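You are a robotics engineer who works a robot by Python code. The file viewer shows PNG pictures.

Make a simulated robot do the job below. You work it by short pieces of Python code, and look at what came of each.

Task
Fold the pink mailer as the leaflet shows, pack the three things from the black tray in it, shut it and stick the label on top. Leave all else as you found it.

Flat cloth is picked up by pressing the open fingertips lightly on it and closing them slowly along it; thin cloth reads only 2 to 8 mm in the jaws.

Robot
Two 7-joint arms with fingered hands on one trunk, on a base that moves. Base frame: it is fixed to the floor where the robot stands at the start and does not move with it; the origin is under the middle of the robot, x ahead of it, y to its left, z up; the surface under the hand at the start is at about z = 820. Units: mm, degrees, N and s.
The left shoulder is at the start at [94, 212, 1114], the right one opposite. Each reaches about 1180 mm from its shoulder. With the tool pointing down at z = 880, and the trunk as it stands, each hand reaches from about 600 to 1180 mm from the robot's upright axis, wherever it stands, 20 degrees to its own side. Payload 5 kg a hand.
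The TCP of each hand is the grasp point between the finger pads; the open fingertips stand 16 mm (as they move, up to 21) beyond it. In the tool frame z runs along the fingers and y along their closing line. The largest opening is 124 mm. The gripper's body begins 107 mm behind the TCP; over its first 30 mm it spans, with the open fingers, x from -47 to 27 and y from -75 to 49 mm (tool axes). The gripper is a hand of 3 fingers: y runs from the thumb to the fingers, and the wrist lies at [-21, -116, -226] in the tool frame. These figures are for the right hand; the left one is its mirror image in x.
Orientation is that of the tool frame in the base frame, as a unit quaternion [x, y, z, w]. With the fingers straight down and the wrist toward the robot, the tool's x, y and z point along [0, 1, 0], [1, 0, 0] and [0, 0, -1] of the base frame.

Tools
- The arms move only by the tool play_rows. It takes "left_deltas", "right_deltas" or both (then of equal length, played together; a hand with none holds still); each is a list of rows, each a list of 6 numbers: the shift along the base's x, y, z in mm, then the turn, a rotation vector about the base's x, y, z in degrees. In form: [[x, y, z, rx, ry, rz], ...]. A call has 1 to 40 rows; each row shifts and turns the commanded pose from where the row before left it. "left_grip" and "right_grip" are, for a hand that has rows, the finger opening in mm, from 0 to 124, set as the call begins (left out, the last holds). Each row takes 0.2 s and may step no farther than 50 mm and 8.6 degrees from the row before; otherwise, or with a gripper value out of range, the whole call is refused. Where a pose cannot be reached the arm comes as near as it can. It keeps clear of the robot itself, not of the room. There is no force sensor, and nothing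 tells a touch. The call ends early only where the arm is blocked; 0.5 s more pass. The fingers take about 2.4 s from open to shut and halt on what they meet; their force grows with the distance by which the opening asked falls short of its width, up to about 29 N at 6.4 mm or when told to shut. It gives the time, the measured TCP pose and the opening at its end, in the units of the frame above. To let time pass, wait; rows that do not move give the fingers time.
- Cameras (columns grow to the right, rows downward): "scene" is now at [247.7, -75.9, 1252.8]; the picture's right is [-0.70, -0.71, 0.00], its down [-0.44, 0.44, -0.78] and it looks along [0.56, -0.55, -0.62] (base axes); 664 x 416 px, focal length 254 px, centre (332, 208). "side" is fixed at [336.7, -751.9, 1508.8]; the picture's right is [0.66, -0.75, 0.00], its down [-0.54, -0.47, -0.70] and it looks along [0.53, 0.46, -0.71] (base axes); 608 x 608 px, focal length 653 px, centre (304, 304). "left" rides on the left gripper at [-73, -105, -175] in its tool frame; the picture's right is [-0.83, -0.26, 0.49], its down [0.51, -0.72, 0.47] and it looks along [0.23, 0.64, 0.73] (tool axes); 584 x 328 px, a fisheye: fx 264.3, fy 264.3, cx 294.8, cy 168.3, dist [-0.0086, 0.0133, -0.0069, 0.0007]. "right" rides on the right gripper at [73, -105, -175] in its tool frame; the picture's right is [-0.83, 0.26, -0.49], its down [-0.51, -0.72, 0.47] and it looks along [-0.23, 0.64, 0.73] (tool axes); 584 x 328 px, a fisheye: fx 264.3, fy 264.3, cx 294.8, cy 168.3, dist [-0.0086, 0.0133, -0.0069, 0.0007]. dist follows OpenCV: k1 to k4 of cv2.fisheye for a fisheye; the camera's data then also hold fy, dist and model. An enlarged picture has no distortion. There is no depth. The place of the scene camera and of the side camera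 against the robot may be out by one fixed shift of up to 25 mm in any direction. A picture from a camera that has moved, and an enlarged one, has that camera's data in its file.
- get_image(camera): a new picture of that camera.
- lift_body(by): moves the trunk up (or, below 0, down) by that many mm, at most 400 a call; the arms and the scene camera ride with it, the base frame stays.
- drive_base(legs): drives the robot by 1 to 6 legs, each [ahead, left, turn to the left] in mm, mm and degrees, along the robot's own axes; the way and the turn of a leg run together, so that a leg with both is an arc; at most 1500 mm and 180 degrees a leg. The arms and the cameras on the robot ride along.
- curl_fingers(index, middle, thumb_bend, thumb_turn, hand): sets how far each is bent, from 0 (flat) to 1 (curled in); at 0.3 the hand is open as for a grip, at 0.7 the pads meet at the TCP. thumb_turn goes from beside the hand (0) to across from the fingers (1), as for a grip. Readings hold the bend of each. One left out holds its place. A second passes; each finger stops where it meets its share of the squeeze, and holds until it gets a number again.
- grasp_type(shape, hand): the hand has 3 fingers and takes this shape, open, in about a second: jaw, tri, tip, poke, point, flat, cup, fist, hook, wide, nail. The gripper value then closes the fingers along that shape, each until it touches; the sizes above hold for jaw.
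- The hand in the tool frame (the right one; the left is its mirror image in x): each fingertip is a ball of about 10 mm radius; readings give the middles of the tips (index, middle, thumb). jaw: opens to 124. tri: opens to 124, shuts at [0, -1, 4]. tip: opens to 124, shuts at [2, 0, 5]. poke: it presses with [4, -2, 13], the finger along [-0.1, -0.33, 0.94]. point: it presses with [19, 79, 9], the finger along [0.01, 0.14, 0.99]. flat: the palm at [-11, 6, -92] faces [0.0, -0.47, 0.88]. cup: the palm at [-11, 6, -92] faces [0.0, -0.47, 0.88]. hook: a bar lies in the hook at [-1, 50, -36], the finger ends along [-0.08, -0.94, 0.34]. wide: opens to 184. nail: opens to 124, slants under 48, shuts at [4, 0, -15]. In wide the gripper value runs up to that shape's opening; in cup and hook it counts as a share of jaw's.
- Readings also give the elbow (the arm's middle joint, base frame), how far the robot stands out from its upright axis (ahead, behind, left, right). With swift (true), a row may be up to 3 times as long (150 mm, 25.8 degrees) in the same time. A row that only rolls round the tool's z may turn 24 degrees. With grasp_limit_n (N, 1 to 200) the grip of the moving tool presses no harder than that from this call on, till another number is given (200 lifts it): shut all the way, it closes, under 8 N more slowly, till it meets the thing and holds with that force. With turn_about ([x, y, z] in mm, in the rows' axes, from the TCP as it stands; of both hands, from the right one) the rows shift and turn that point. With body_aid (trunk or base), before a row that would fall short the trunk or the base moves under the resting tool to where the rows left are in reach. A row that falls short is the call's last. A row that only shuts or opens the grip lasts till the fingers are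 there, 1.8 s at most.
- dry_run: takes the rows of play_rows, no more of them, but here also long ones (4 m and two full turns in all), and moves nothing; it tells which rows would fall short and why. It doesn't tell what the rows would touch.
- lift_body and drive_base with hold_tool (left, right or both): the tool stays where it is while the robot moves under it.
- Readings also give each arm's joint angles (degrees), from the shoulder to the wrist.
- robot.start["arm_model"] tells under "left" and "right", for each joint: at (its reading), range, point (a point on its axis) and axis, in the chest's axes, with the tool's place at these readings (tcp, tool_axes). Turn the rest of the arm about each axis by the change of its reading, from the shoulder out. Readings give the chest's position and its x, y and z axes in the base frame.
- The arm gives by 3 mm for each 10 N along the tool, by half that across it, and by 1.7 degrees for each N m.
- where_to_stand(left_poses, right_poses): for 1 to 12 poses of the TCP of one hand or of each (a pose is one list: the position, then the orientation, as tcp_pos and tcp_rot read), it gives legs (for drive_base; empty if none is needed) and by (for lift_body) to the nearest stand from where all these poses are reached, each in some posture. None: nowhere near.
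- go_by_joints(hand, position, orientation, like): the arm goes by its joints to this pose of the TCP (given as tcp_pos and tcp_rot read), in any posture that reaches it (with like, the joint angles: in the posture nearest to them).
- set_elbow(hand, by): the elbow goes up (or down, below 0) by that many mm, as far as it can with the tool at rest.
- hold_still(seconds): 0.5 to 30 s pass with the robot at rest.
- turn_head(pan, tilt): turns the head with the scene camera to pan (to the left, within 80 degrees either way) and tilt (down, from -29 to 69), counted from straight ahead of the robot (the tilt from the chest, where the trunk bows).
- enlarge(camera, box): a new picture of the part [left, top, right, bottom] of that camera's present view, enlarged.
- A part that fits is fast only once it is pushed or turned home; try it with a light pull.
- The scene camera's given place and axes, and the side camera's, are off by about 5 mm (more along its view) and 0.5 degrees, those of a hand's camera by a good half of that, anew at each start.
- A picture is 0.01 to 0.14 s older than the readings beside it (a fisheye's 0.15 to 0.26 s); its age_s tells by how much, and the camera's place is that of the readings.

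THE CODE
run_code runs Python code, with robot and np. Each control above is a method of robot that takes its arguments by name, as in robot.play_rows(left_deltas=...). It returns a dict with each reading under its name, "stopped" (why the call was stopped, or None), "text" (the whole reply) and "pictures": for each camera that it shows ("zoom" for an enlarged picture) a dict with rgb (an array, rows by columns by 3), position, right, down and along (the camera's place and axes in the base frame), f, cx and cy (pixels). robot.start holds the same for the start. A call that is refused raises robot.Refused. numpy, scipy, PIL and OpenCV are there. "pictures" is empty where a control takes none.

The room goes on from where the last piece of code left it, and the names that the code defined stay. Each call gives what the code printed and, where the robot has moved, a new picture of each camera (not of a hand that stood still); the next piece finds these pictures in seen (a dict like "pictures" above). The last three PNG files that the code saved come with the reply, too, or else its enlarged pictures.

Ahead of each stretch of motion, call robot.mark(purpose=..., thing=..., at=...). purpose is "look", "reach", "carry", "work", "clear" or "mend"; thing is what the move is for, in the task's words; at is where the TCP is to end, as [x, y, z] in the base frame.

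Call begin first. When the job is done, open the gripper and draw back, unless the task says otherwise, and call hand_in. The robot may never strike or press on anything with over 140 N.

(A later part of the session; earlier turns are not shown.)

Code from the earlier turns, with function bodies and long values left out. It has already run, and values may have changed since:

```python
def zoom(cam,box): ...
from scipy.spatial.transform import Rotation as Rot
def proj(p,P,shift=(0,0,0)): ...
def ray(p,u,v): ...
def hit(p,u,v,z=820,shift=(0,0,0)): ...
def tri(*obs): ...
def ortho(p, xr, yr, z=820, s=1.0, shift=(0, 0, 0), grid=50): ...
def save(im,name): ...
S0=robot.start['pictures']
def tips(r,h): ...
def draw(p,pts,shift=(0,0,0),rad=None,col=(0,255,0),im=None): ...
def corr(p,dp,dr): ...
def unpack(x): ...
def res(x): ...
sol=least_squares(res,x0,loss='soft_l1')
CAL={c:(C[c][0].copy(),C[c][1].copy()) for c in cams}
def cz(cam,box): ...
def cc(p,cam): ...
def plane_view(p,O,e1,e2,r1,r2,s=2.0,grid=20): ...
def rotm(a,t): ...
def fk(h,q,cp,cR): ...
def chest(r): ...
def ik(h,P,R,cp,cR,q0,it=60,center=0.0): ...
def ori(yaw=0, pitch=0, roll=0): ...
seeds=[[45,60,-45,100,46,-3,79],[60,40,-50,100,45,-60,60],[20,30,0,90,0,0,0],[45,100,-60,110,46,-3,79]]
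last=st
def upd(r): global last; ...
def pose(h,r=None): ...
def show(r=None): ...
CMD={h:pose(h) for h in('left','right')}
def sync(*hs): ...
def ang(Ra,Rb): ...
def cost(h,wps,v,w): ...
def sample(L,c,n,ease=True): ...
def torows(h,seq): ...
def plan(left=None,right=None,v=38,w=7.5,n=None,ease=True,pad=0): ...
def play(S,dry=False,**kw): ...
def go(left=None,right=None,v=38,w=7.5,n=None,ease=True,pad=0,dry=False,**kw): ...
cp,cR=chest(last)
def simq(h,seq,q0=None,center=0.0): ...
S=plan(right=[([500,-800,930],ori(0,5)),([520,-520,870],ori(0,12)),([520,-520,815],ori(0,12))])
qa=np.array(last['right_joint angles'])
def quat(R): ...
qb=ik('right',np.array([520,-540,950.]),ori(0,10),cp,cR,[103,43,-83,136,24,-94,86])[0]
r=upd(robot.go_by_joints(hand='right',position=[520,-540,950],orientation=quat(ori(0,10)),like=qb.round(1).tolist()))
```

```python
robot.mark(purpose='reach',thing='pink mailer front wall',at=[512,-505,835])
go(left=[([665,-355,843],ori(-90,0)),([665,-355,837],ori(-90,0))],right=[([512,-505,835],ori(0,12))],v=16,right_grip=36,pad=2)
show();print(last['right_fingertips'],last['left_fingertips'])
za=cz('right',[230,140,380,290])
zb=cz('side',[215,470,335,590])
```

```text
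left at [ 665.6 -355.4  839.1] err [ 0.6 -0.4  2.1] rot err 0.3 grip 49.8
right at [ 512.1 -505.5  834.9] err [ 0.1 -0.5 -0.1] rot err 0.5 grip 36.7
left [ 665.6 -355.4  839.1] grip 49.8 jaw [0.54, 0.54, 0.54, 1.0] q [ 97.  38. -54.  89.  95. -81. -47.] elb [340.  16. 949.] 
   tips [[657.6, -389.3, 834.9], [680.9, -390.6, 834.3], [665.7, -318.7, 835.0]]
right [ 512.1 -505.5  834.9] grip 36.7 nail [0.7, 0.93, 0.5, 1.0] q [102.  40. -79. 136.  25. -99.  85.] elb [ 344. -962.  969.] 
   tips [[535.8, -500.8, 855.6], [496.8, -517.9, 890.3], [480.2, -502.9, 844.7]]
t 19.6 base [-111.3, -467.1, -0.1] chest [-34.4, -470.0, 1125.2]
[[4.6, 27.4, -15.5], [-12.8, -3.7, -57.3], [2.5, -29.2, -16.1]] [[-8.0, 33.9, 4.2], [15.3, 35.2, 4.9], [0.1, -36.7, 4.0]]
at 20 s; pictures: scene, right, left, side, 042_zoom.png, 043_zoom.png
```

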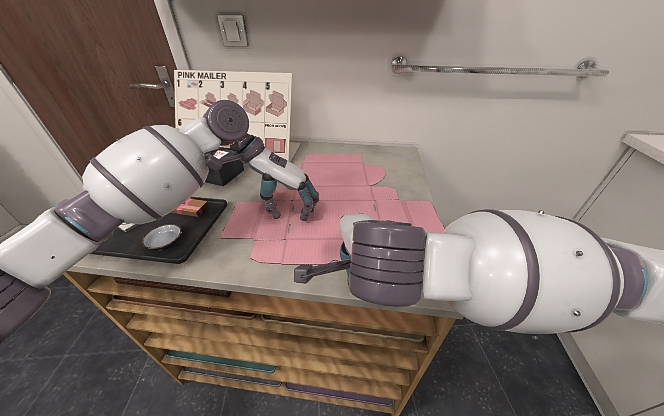

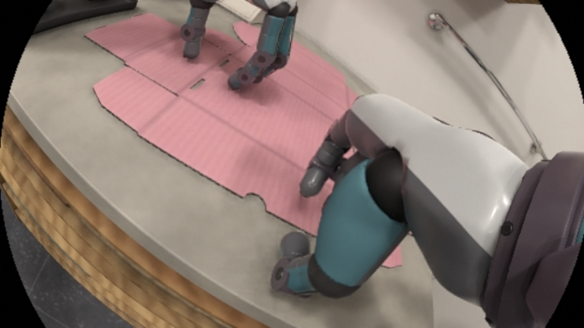

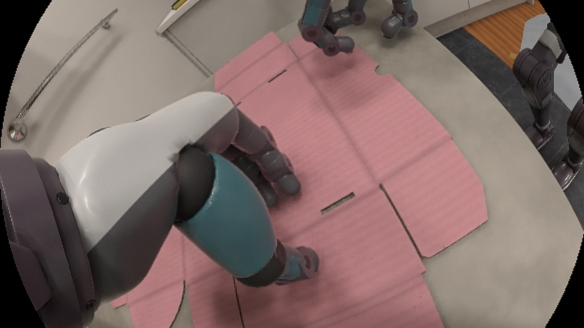

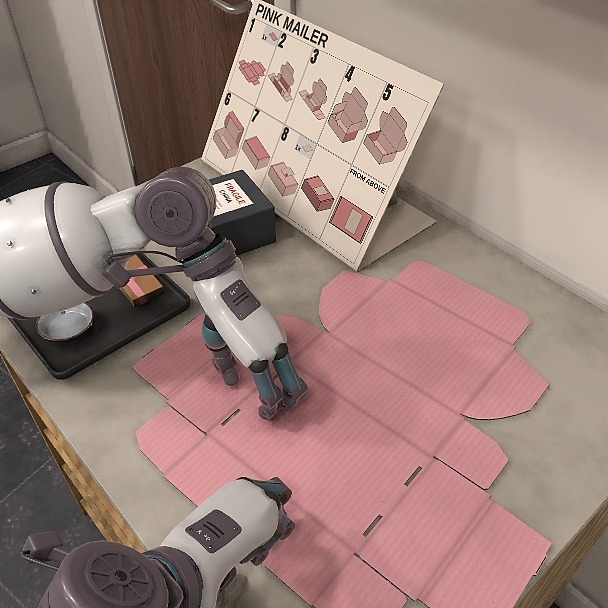

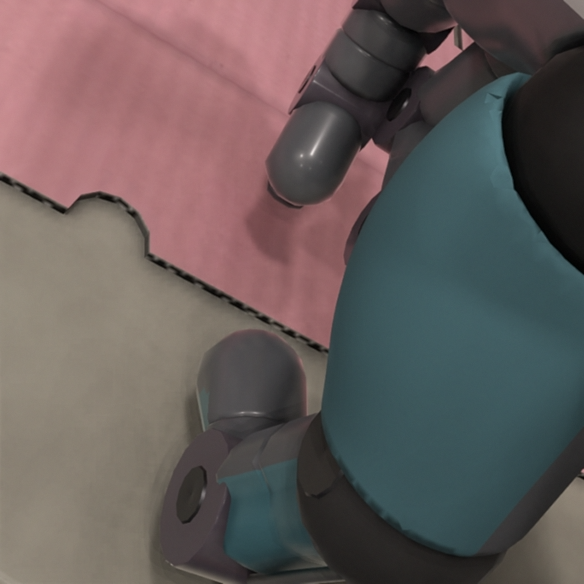

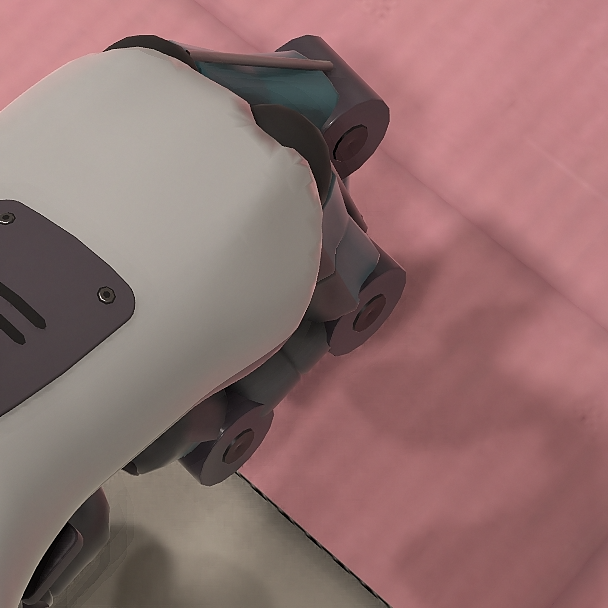

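```python
za=cz('left',[365,0,435,50]);zb=cz('left',[295,0,365,60])
Tt=tips(last,'right')
a=plane_view(za,Tt[2],[1,0,0],[0,0,-1],(-50,30),(-40,30),s=7,grid=10);b=plane_view(zb,Tt[0],[1,0,0],[0,0,-1],(-30,50),(-40,30),s=7,grid=10)
save(np.hstack([a,b]),'a.png');save(np.hstack([draw(za,Tt,rad=10),draw(zb,Tt,rad=10)]),'b.png')
print(za['position'],Tt)
```

```text
[ 593.3 -249.8 1015.1] [[ 535.8 -500.8  855.6]
 [ 496.8 -517.9  890.3]
 [ 480.2 -502.9  844.7]]
at 20 s; pictures: a.png, b.png
```

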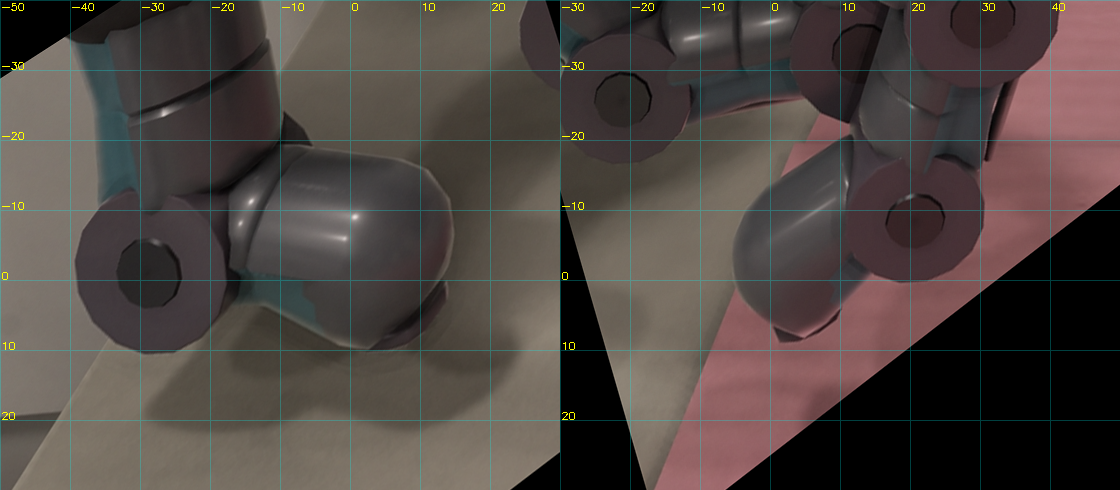

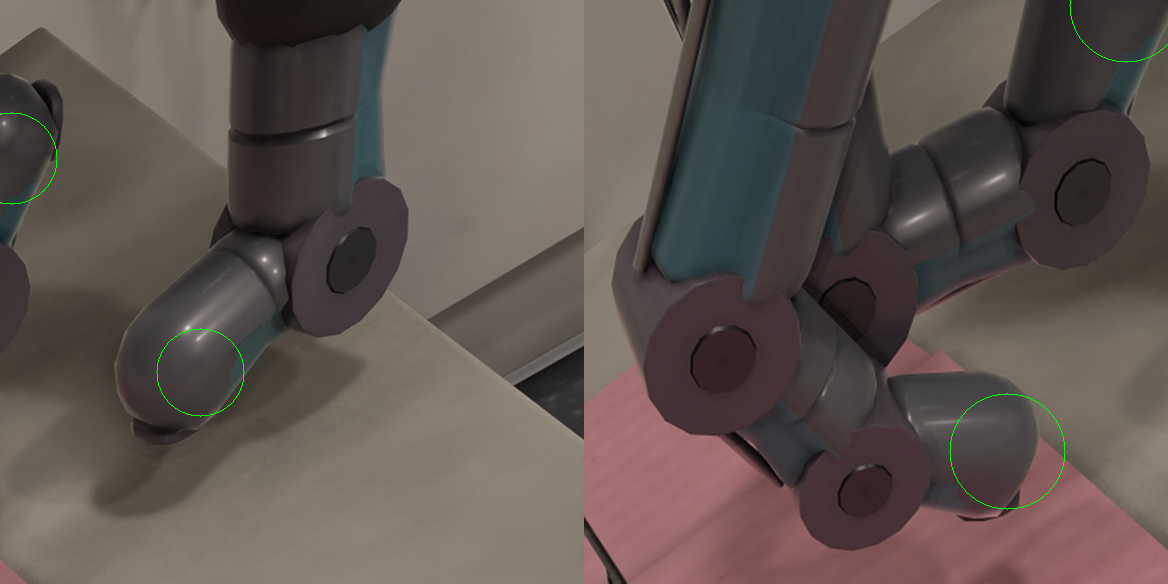

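```python
go(left=[([665,-355,835.5],ori(-90,0))],right=[([528,-505,827],ori(0,12)),([530,-505,822],ori(0,12))],v=8,pad=1)
show();print(last['right_fingertips'])
za=cz('left',[355,0,425,55]);Tt=tips(last,'right')
save(draw(za,Tt,rad=10),'a.png')
```

```text
left at [ 665.3 -355.2  839. ] err [ 0.3 -0.2  3.5] rot err 0.3 grip 50.9
right at [ 530.2 -503.   822.1] err [0.2 2.  0.1] rot err 0.5 grip 36.7
left [ 665.3 -355.2  839. ] grip 50.9 jaw [0.54, 0.54, 0.54, 1.0] q [ 97.  38. -54.  89.  95. -82. -47.] elb [340.  16. 949.] 
   tips [[657.7, -389.6, 833.7], [680.7, -390.4, 834.2], [665.3, -318.5, 835.0]]
right [ 530.2 -503.   822.1] grip 36.7 nail [0.7, 0.93, 0.5, 1.0] q [101.  40. -79. 134.  24. -96.  84.] elb [ 341. -965.  963.] 
   tips [[553.9, -498.3, 842.8], [514.9, -515.4, 877.5], [498.3, -500.4, 831.9]]
t 21.1 base [-111.3, -467.1, -0.1] chest [-34.6, -470.0, 1125.2]
[[4.6, 27.4, -15.5], [-12.8, -3.7, -57.3], [2.5, -29.2, -16.1]]
at 21 s; pictures: scene, right, side, a.png
```

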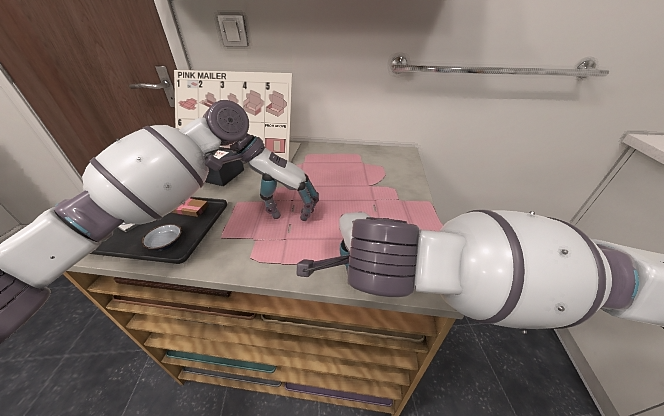

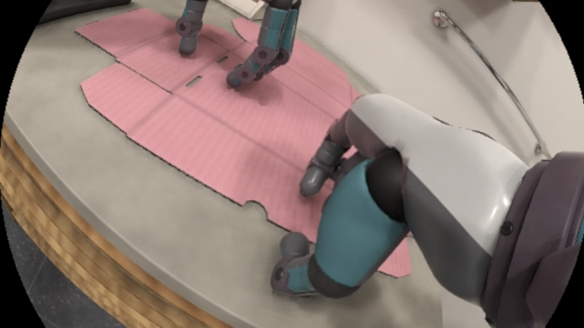

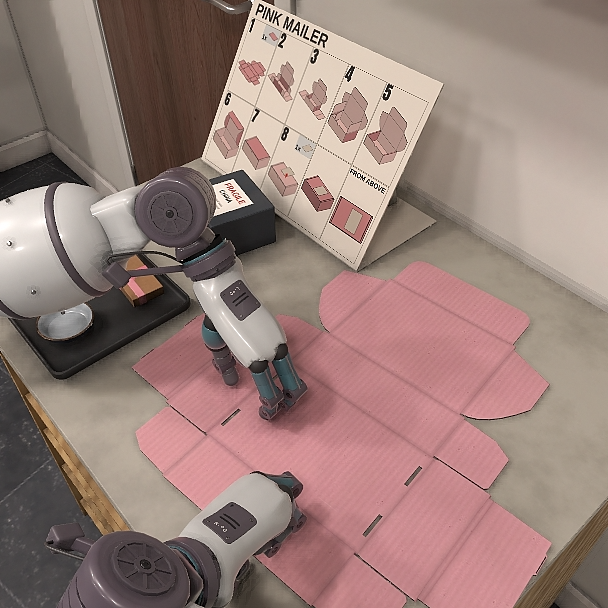

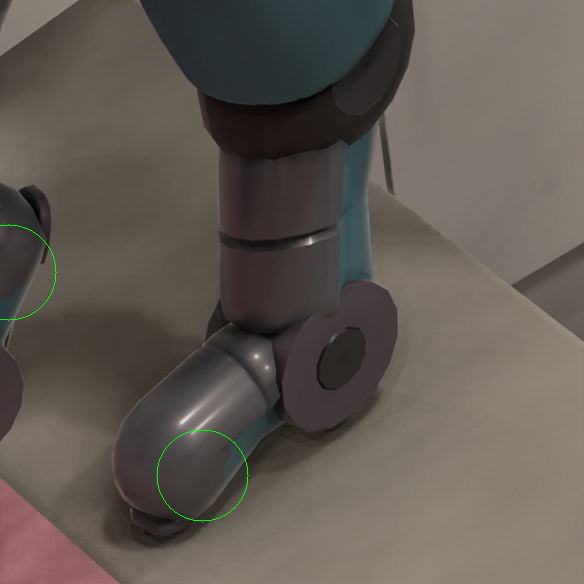

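```python
robot.mark(purpose='work',thing='pink mailer front wall',at=[548,-505,819.5])
go(right=[([533,-505,819.5],ori(0,12)),([548,-505,819.5],ori(0,12))],v=4,pad=1,ease=False)
show();print(last['right_fingertips'])
za=cz('left',[345,0,415,60]);Tt=tips(last,'right')
save(draw(za,Tt,rad=10),'a.png')
```

```text
right at [ 546.6 -505.7  819.4] err [-1.4 -0.7 -0.1] rot err 0.6 grip 36.7
left [ 665.5 -355.5  839.1] grip 50.2 jaw [0.54, 0.54, 0.54, 1.0] q [ 97.  38. -54.  89.  95. -81. -47.] elb [339.  15. 947.] 
   tips [[657.5, -389.4, 834.4], [680.8, -390.7, 834.4], [666.5, -319.3, 836.5]]
right [ 546.6 -505.7  819.4] grip 36.7 nail [0.7, 0.93, 0.5, 1.0] q [102.  40. -79. 131.  25. -94.  83.] elb [ 343. -965.  968.] 
   tips [[570.3, -501.0, 840.1], [531.3, -518.0, 874.9], [512.8, -503.4, 828.8]]
t 22.8 base [-111.3, -467.1, -0.1] chest [-36.0, -469.6, 1125.6]
[[4.6, 27.4, -15.5], [-12.8, -3.7, -57.3], [2.1, -31.2, -16.1]]
at 23 s; pictures: scene, right, side, a.png
```

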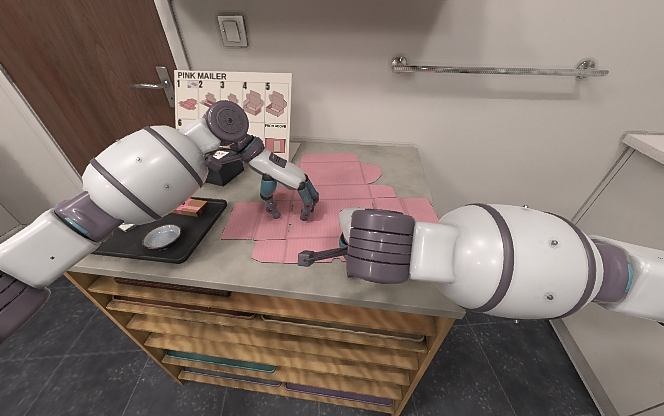

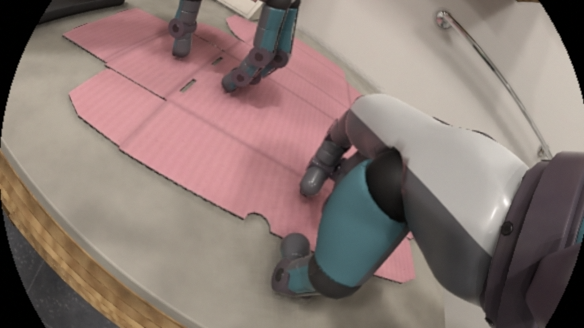

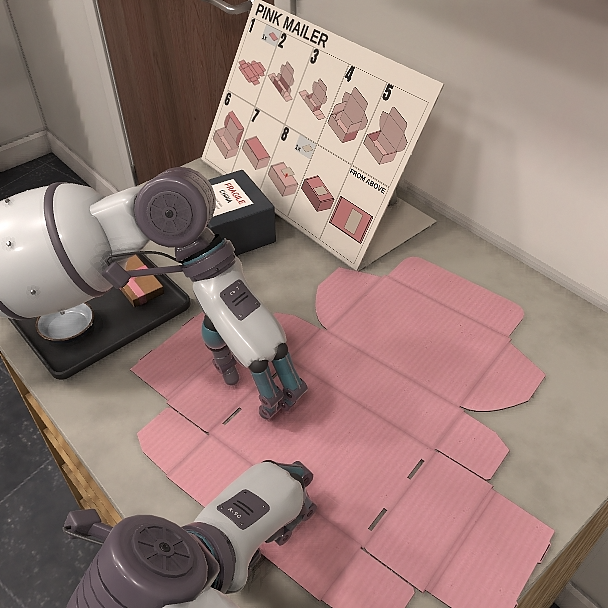

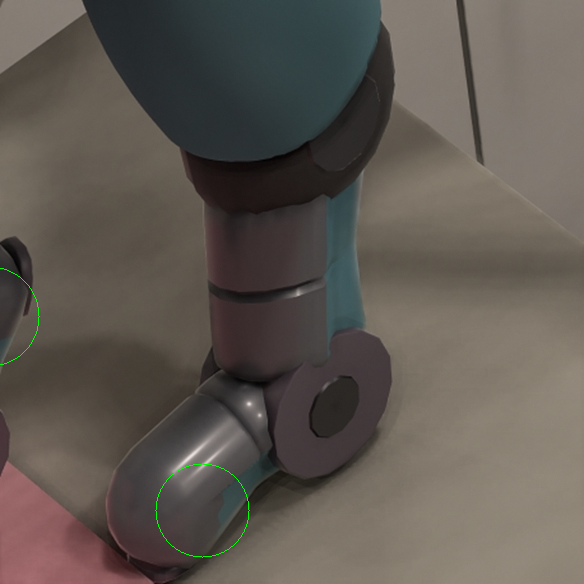

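```python
uv=proj(seen['right'],Tt[2]);print(uv)
def zat(cam,P,half,img=None):
    p=robot.get_image(camera=cam)['pictures'][cam];p=cc(p,cam)
    if p.get('model')=='fisheye':
        d=np.array(P)-p['position'];uv=np.array([p['cx']+p['f']*(d@p['right'])/(d@p['along']),p['cy']+p['f']*(d@p['down'])/(d@p['along'])]);uv=proj(p,P)
    else: uv=proj(p,P)
    H,W=p['rgb'].shape[:2]
    return cz(cam,[max(0,uv[0]-half),max(0,uv[1]-half),min(W,uv[0]+half),min(H,uv[1]+half)])
Pn=Tt[2]+[8,0,-5]
za=zat('left',Pn,24);zb=zat('right',Pn,26)
save(np.hstack([za['rgb'],zb['rgb']]),'a.png')
```

```text
[294.3 250.2]
at 23 s; pictures: a.png
```

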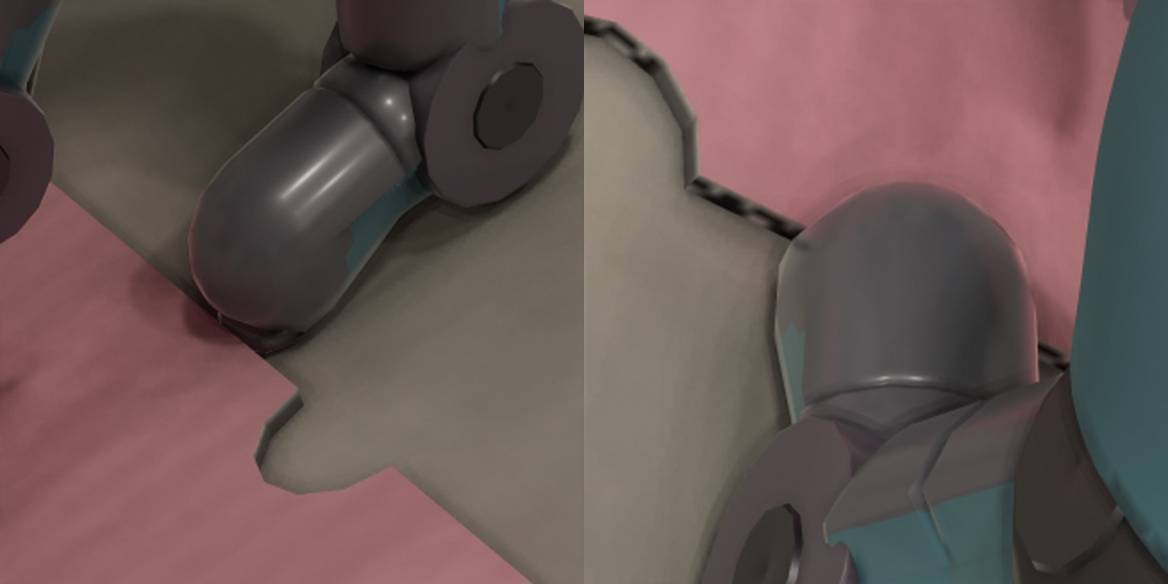

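```python
go(right=[([549,-505,823],ori(0,12)),([550.5,-505,832],ori(0,12))],v=3,pad=1,ease=False)
show();print(last['right_fingertips'])
Tt=tips(last,'right');Pn=Tt[2]+[8,0,-5]
za=zat('left',Pn,24);zb=zat('right',Pn,26)
save(np.hstack([za['rgb'],zb['rgb']]),'a.png')
```

```text
right at [ 550.1 -505.7  832.2] err [-0.4 -0.7  0.2] rot err 0.5 grip 36.7
left [ 665.7 -355.7  838.9] grip 50.8 jaw [0.54, 0.54, 0.52, 1.0] q [ 97.  38. -54.  89.  95. -81. -48.] elb [339.  15. 947.] 
   tips [[656.8, -389.7, 834.0], [681.0, -390.9, 834.3], [664.9, -319.7, 835.7]]
right [ 550.1 -505.7  832.2] grip 36.7 nail [0.7, 0.93, 0.5, 1.0] q [102.  40. -78. 131.  26. -95.  82.] elb [ 341. -960.  971.] 
   tips [[573.8, -501.0, 852.9], [534.8, -518.1, 887.6], [518.3, -503.2, 843.4]]
t 24.5 base [-111.3, -467.1, -0.1] chest [-35.6, -469.4, 1125.5]
[[4.6, 27.4, -15.5], [-12.8, -3.7, -57.3], [2.4, -28.8, -17.5]]
at 25 s; pictures: scene, right, side, a.png
```

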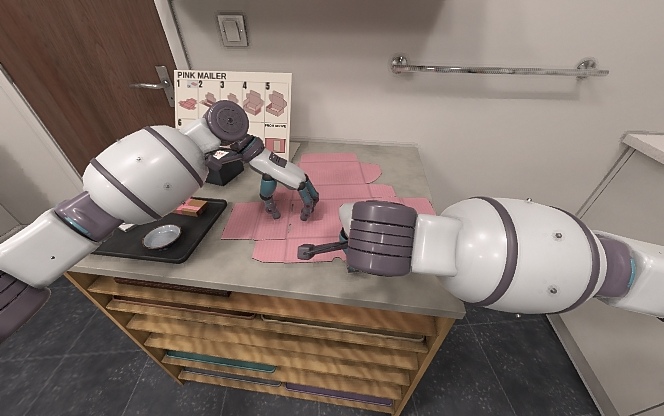

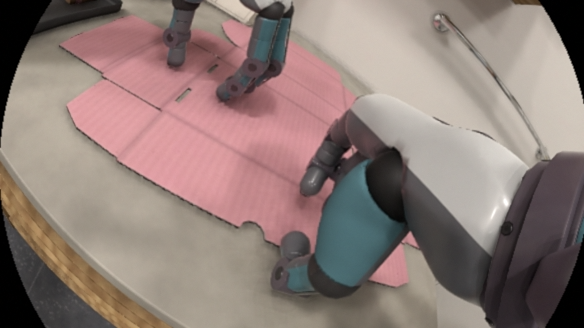

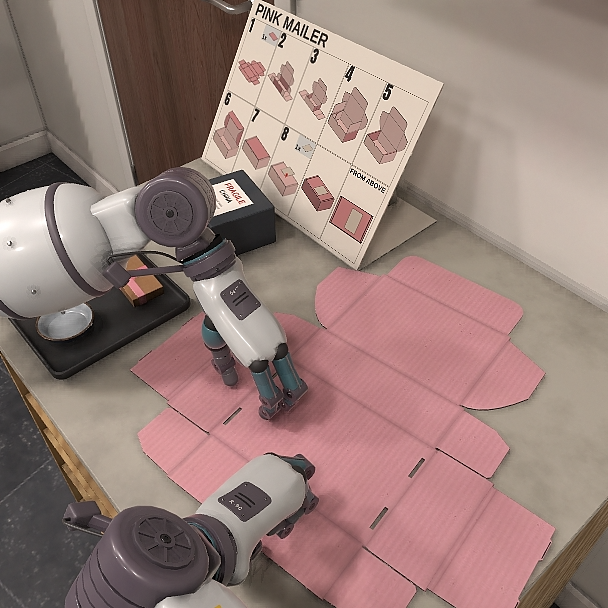

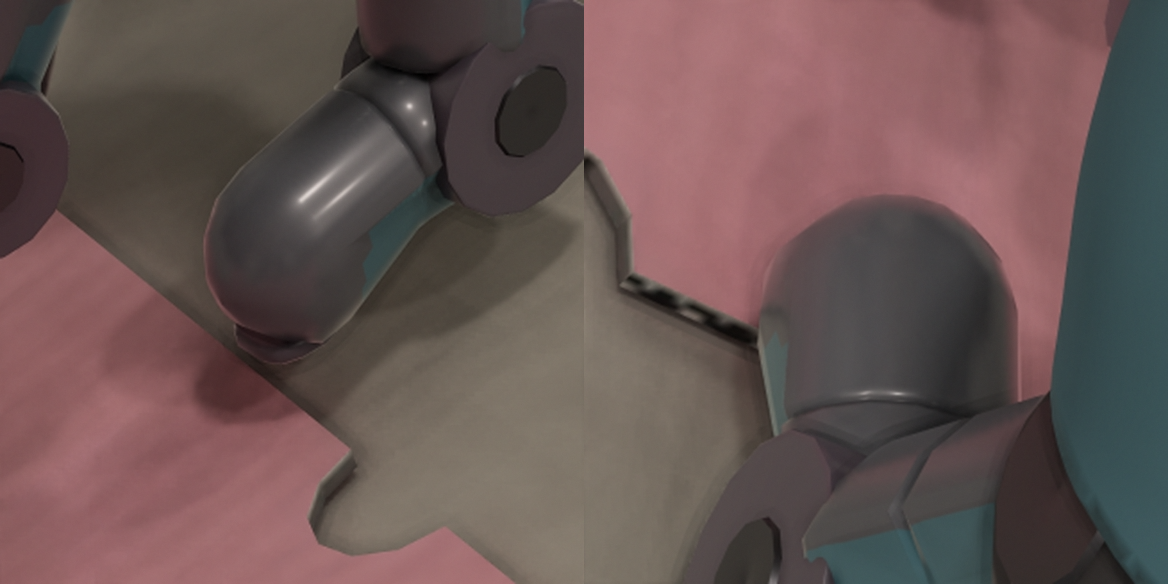

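```python
print(tri((za,350,449),(zb,41,272)))
zc=zat('left',[520,-465,825],30);zd=zat('right',[520,-465,825],30)
ze=zat('scene',[560,-320,825],30)
save(np.hstack([zc['rgb'],zd['rgb']]),'a.png');save(ze['rgb'],'b.png')
```

```text
(array([ 526.8, -486.2,  826.3]), [2.5, 2.5])
at 25 s; pictures: a.png, b.png
```

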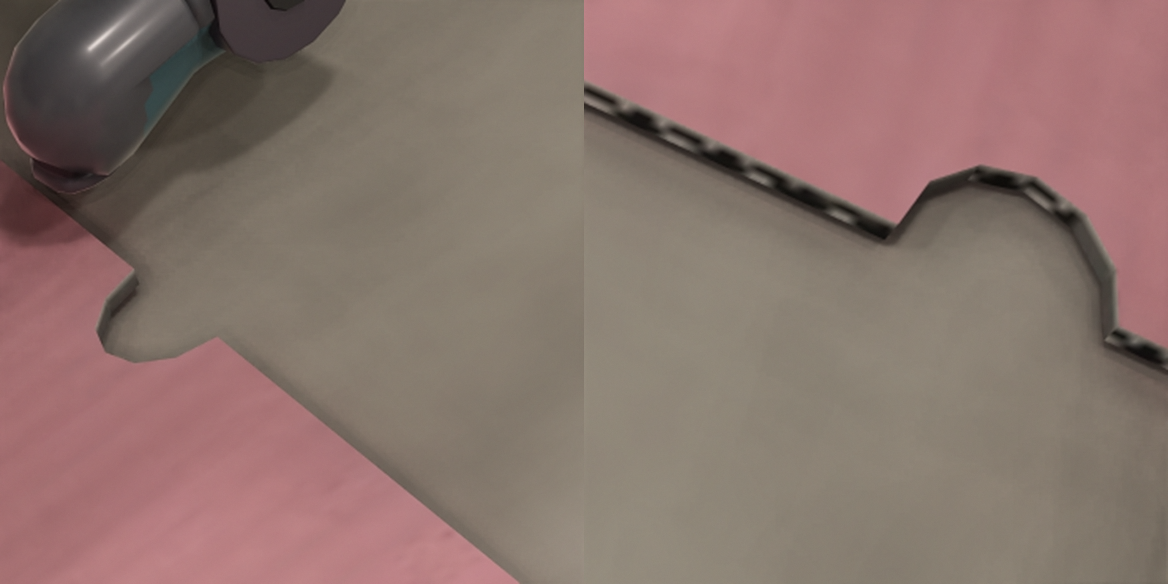

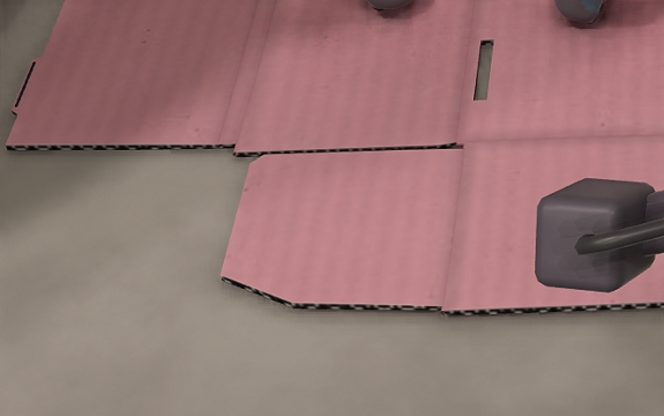

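```python
TL=tips(last,'left')
za=zat('right',TL[2]+[0,0,8],24);zb=zat('right',TL[0]+[0,0,8],24)
print(za['position'],TL)
a=plane_view(za,TL[2],[0,-1,0],[0,0,-1],(-30,30),(-35,25),s=9,grid=10);b=plane_view(zb,TL[0],[0,-1,0],[0,0,-1],(-30,30),(-35,25),s=9,grid=10)
save(np.hstack([a,b]),'a.png');save(np.hstack([draw(za,TL,rad=10),draw(zb,TL,rad=10)]),'b.png')
```

```text
[ 411.  -429.8  983. ] [[ 656.8 -389.7  834. ]
 [ 681.  -390.9  834.3]
 [ 664.9 -319.7  835.7]]
at 25 s; pictures: a.png, b.png
```

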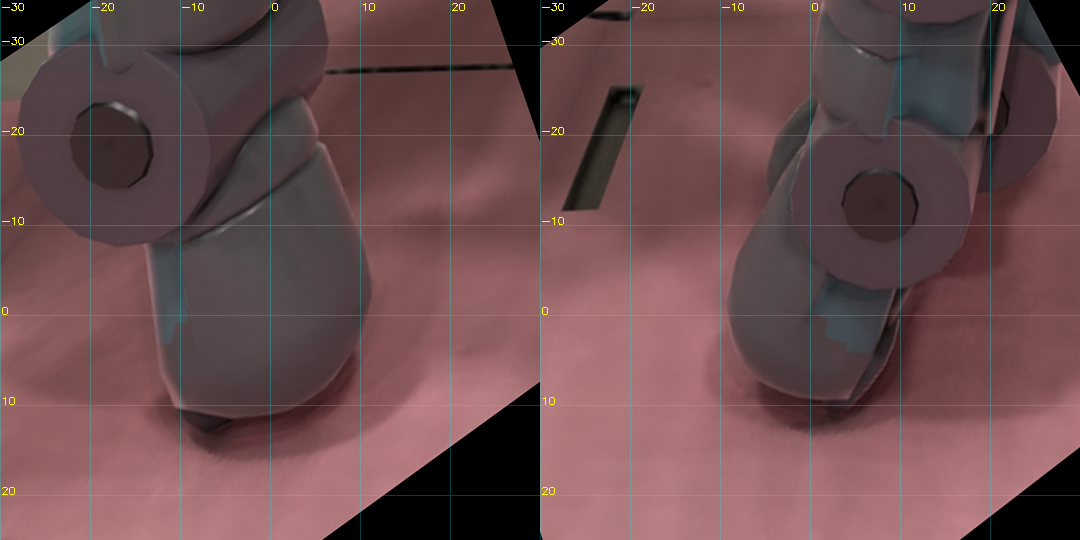

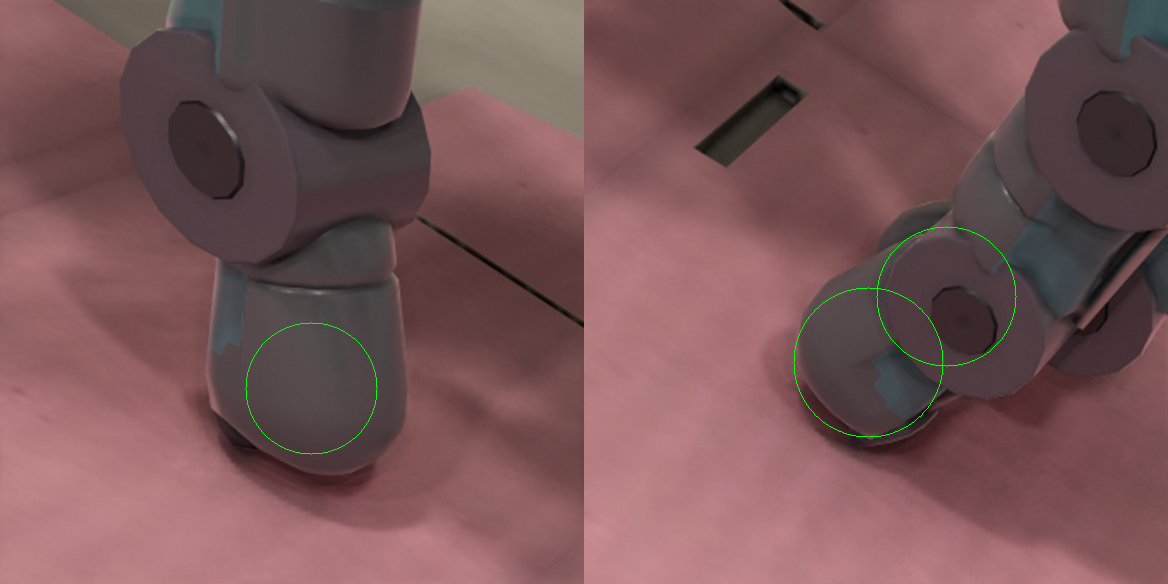

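```python
def at_tip(P,R,tt): return (np.array(P,float)-R@np.array(tt),R)
TH=np.array([2.5,-29,-16.5])
robot.mark(purpose='mend',thing='pink mailer front wall',at=[538,-505,812])
R=ori(2,5)
go(left=[([665,-355,832],ori(-90,0))],right=[at_tip([510,-505,838],R,TH),at_tip([509,-505,828],R,TH)],v=5,w=3,pad=1,ease=False)
show();print(last['right_fingertips'],CMD['right'][0])
Tt=tips(last,'right');Pn=Tt[2]+[8,0,-5]
za=zat('left',Pn,24);zb=zat('right',Pn,26)
save(np.hstack([za['rgb'],zb['rgb']]),'a.png')
```

```text
left at [ 665.1 -355.9  839.1] err [ 0.1 -0.9  7.1] rot err 0.4 grip 49.7
right at [ 538.6 -507.6  815.6] err [-0.8 -1.2  1.5] rot err 0.4 grip 36.9
left [ 665.1 -355.9  839.1] grip 49.7 jaw [0.54, 0.54, 0.54, 1.0] q [ 97.  38. -54.  89.  94. -81. -47.] elb [342.  13. 949.] 
   tips [[656.7, -390.2, 834.1], [680.6, -391.0, 834.2], [664.0, -319.6, 834.8]]
right [ 538.6 -507.6  815.6] grip 36.9 nail [0.7, 0.93, 0.5, 1.0] q [102.  41. -78. 130.  33. -93.  80.] elb [ 340. -970.  972.] 
   tips [[564.3, -502.0, 833.4], [530.2, -520.4, 872.4], [508.3, -506.1, 830.5]]
t 26.1 base [-111.3, -467.1, -0.1] chest [-35.1, -469.6, 1126.2]
[[4.6, 27.4, -15.5], [-12.8, -3.7, -57.3], [2.4, -28.8, -17.5]] [ 539.4 -506.4  814.1]
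at 26 s; pictures: scene, right, side, a.png
```

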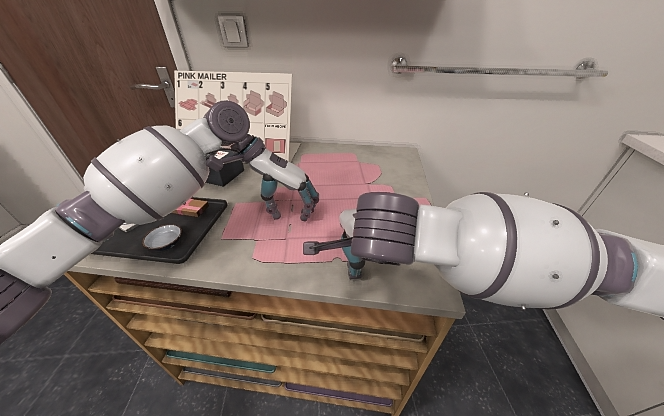

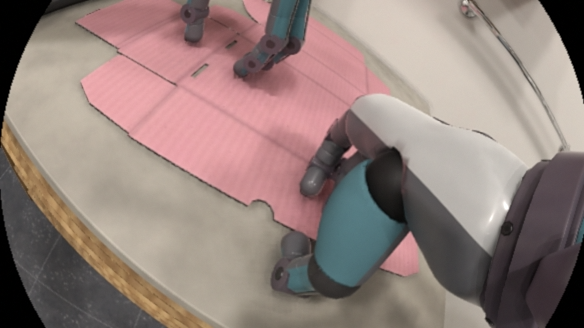

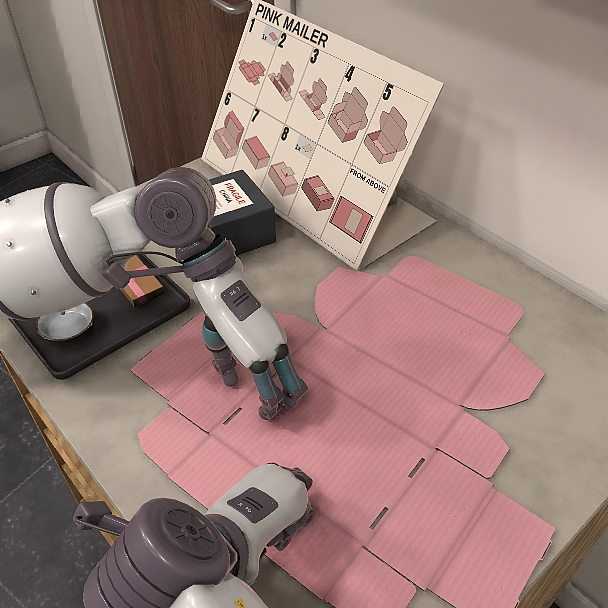

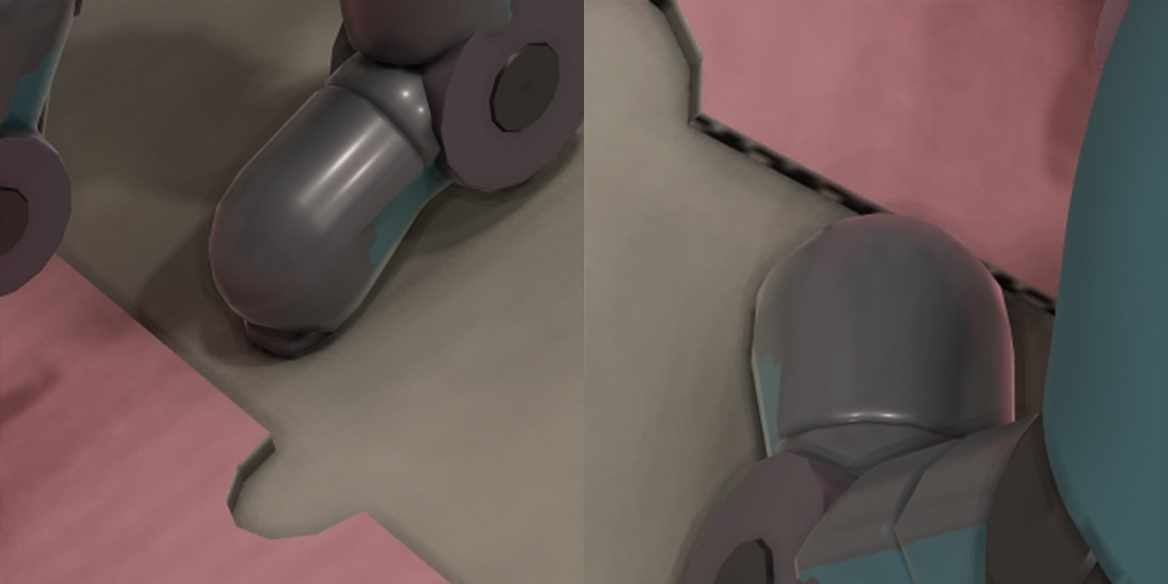

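```python
robot.mark(purpose='work',thing='pink mailer front wall',at=[555,-506,815])
R=ori(2,8)
go(right=[at_tip([513,-505,826.5],R,TH),at_tip([523,-505,826.5],R,TH)],v=3,w=3,pad=1,ease=False)
show();print(last['right_fingertips'],CMD['right'][0])
def thumbpic():
    Tt=tips(last,'right');Pn=Tt[2]+[8,0,-5]
    za=zat('left',Pn,24);zb=zat('right',Pn,26)
    save(np.hstack([za['rgb'],zb['rgb']]),'a.png');return za,zb
za,zb=thumbpic()
```

```text
right at [ 550.9 -506.6  819.6] err [-3.2 -0.2  5.4] rot err 0.3 grip 36.7
left [ 665.4 -355.5  840.2] grip 49.8 jaw [0.54, 0.54, 0.54, 1.0] q [ 97.  38. -54.  89.  94. -81. -47.] elb [340.  15. 950.] 
   tips [[656.9, -389.8, 835.3], [680.8, -390.7, 835.5], [666.3, -319.3, 837.0]]
right [ 550.9 -506.6  819.6] grip 36.7 nail [0.7, 0.93, 0.5, 1.0] q [102.  41. -78. 129.  30. -91.  80.] elb [ 341. -965.  975.] 
   tips [[575.8, -501.1, 838.7], [539.9, -519.7, 875.9], [519.9, -505.0, 831.3]]
t 27.8 base [-111.3, -467.1, -0.1] chest [-36.3, -469.2, 1125.9]
[[4.6, 27.4, -15.5], [-12.8, -3.7, -57.3], [2.7, -29.1, -15.8]] [ 554.1 -506.4  814.2]
at 28 s; pictures: scene, right, side, a.png
```

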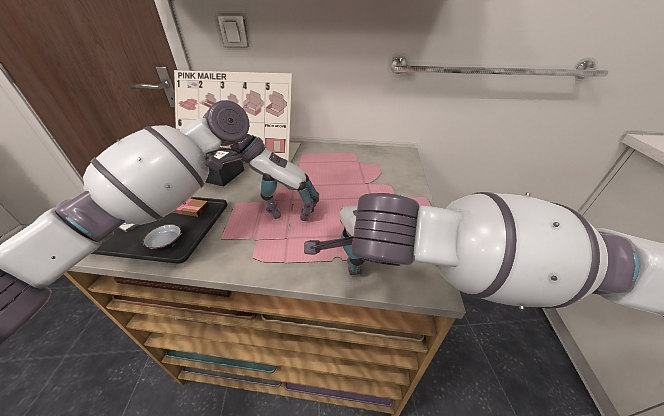

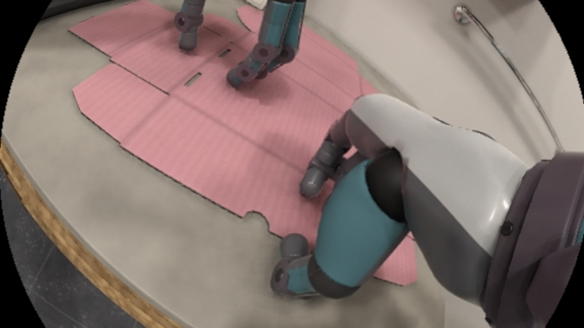

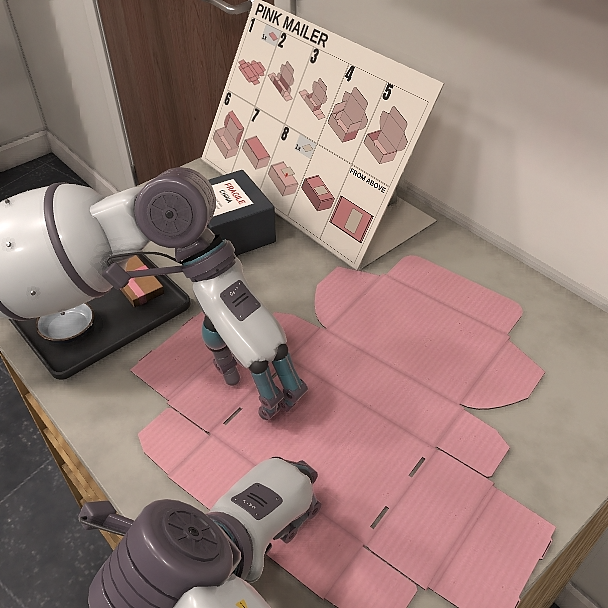

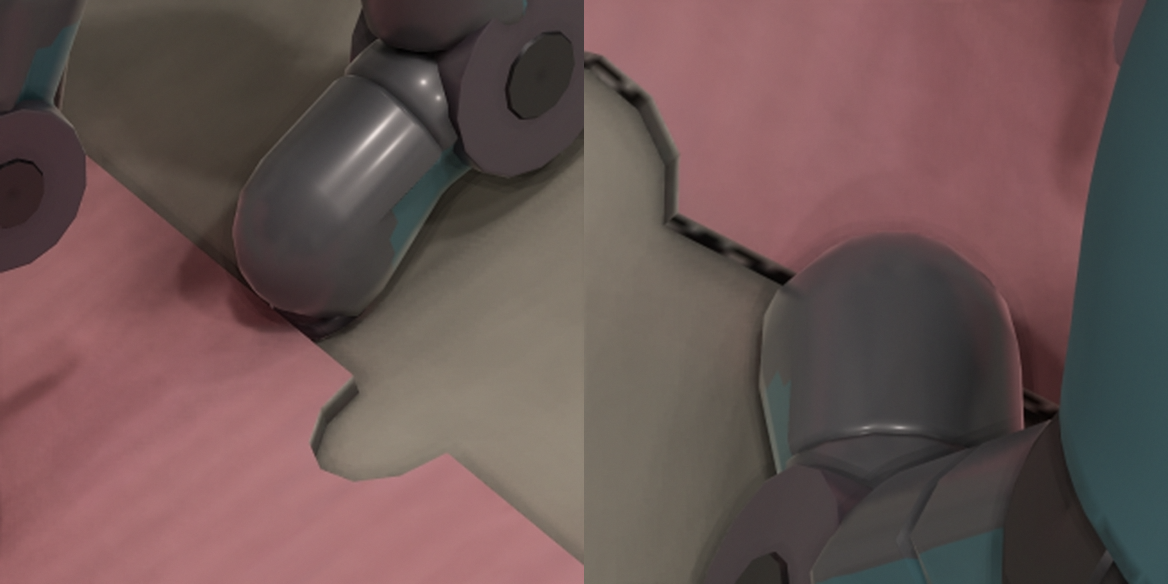

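```python
def fw(th,r=72.5,off=(-7.6,8.3),pitch=8,y=-505):
    t=np.radians(th);return at_tip([602.5-r*np.cos(t)+off[0],y,823+r*np.sin(t)+off[1]],ori(2,pitch),TH)
go(right=[fw(0),fw(5),fw(10,pitch=6),fw(15,pitch=4),fw(20,pitch=2)],v=4,w=3,pad=1,ease=False)
show();print(last['right_fingertips'],CMD['right'][0])
za,zb=thumbpic()
```

```text
right at [ 557.3 -507.5  838.8] err [ 0.9 -1.  -1.8] rot err 0.3 grip 35.5
left [ 666.4 -354.8  838.7] grip 50.1 jaw [0.54, 0.54, 0.54, 1.0] q [ 97.  38. -54.  89.  94. -82. -48.] elb [342.  11. 952.] 
   tips [[658.7, -389.9, 834.1], [681.6, -390.1, 834.0], [667.1, -319.0, 834.9]]
right [ 557.3 -507.5  838.8] grip 35.5 nail [0.7, 0.93, 0.5, 1.0] q [104.  40. -75. 126.  40. -93.  77.] elb [ 348. -964.  988.] 
   tips [[583.9, -501.9, 855.4], [551.8, -520.5, 895.9], [528.1, -505.0, 853.4]]
t 30.5 base [-111.3, -467.1, -0.1] chest [-34.5, -469.7, 1126.1]
[[4.6, 27.4, -15.5], [-12.8, -3.7, -57.3], [3.6, -28.5, -15.7]] [ 556.4 -506.5  840.6]
at 31 s; pictures: scene, right, side, a.png
```

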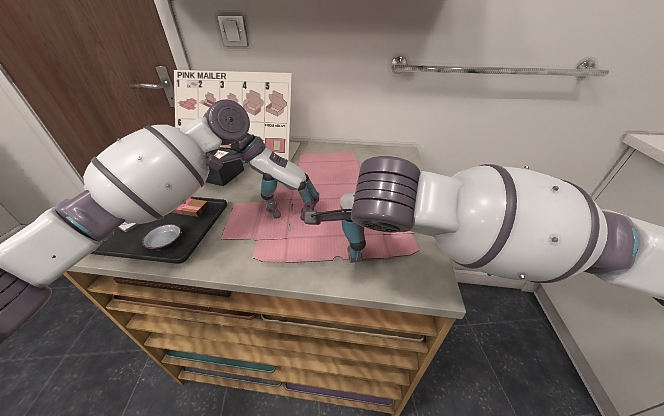

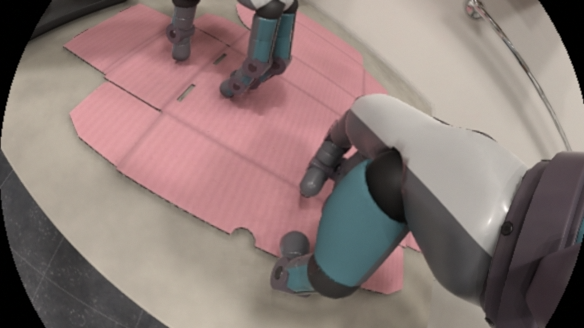

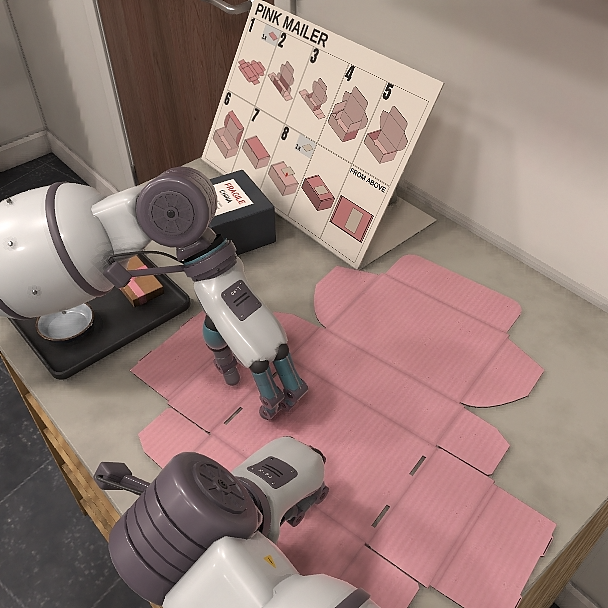

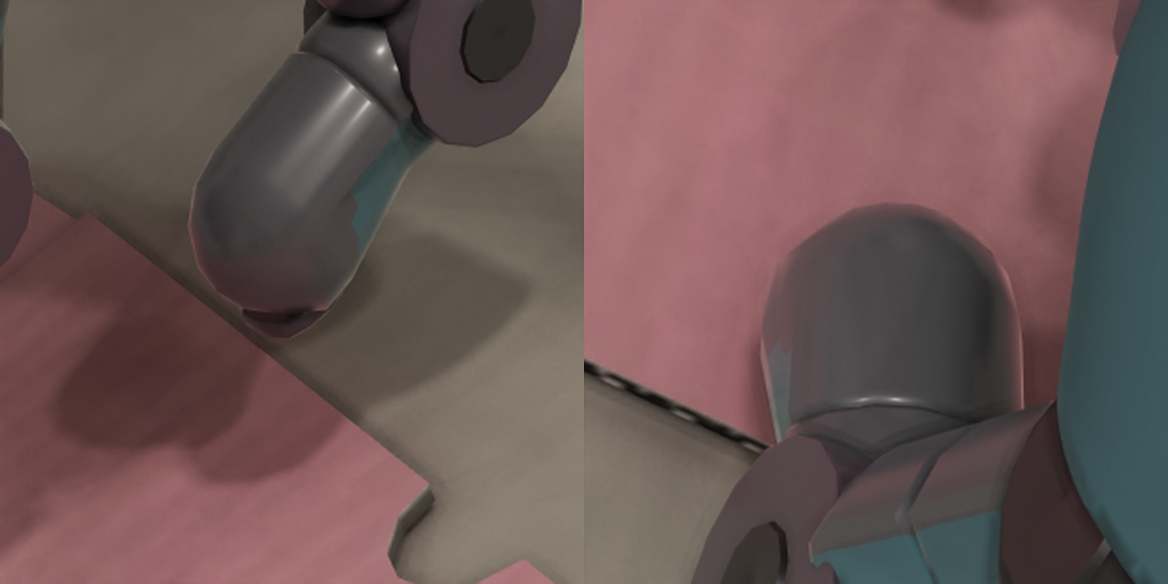

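```python
ze=zat('scene',[560,-330,825],36);zg=zat('side',[560,-340,825],55);zi=zat('right',[545,-330,825],45)
save(ze['rgb'],'a.png');save(zg['rgb'],'b.png');save(zi['rgb'],'c.png')
```

```text
at 31 s; pictures: a.png, b.png, c.png
```

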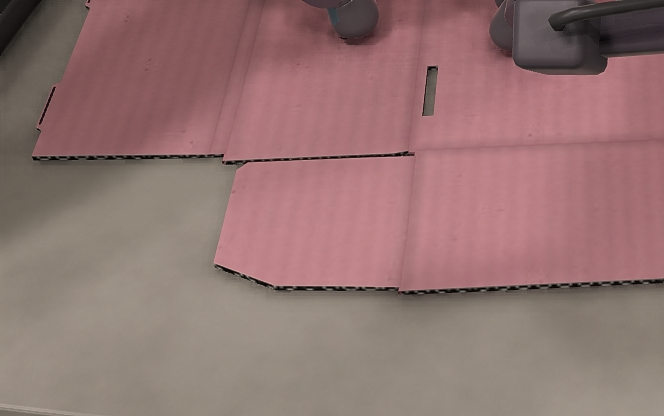

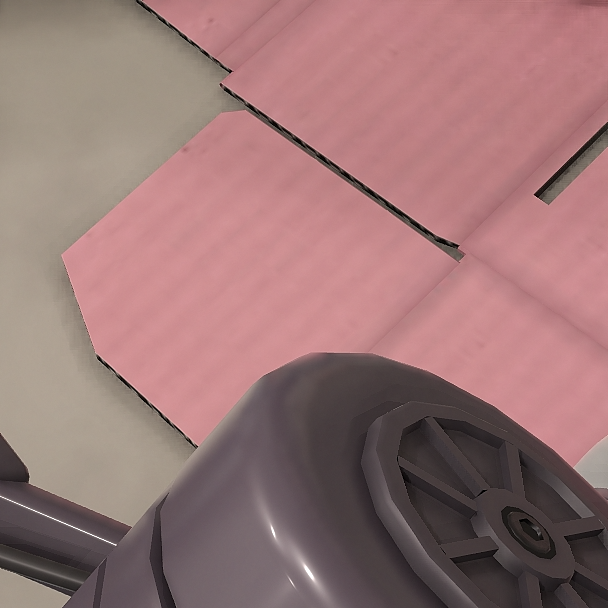

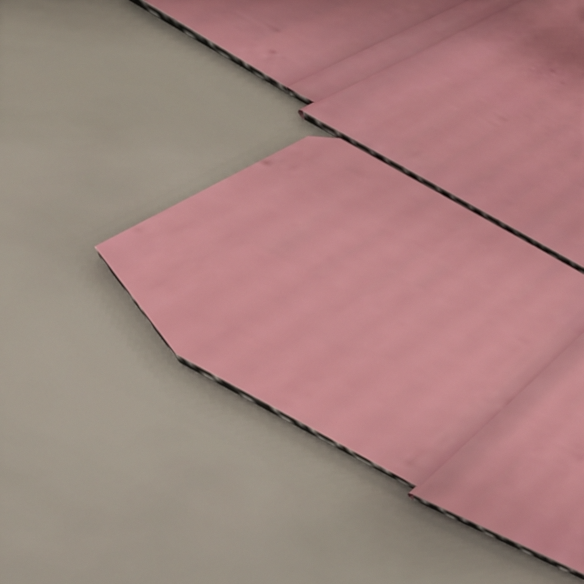

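```python
def camR(p): return np.array([p['right'],p['down'],p['along']]).T
SH=sol.x[:3].copy();print('common',SH)
Rs0=camR(S0['scene']);LOC={'scene':(Rs0.T@(CAL['scene'][0]-SH),Rs0.T@CAL['scene'][1])}
for h in('left','right'):
    Rr=camR(S0[h]);LOC[h]=(Rr.T@CAL[h][0],Rr.T@CAL[h][1])
def fullcam(cam): return robot.get_image(camera=cam)['pictures'][cam]
def cc(p,cam,full=None):
    if cam=='side': return corr(p,*CAL[cam])
    Rr=camR(full if full is not None else p)
    return corr(p,Rr@LOC[cam][0]+(SH if cam=='scene' else 0),Rr@LOC[cam][1])
def cz(cam,box):
    f=fullcam(cam);p=zoom(cam,box);p['cam']=cam;q=cc(p,cam,f);q['raw']=p;q['Rfull']=camR(f);return q
def cam_(cam): 
    f=fullcam(cam);q=cc(f,cam);q['raw']=f;q['cam']=cam;q['Rfull']=camR(f);return q
sc=cz('scene',[190,130,490,330]);sd=cam_('side')
save(ortho(sc,(380,1080),(-830,-130),z=821,s=1.4,grid=50),'a.png')
save(ortho(sd,(380,1080),(-830,-130),z=824,s=1.4,grid=50),'b.png')
save(sc['rgb'],'c.png')
```

```text
common [-8.1  2.8  2.8]
at 31 s; pictures: a.png, b.png, c.png
```

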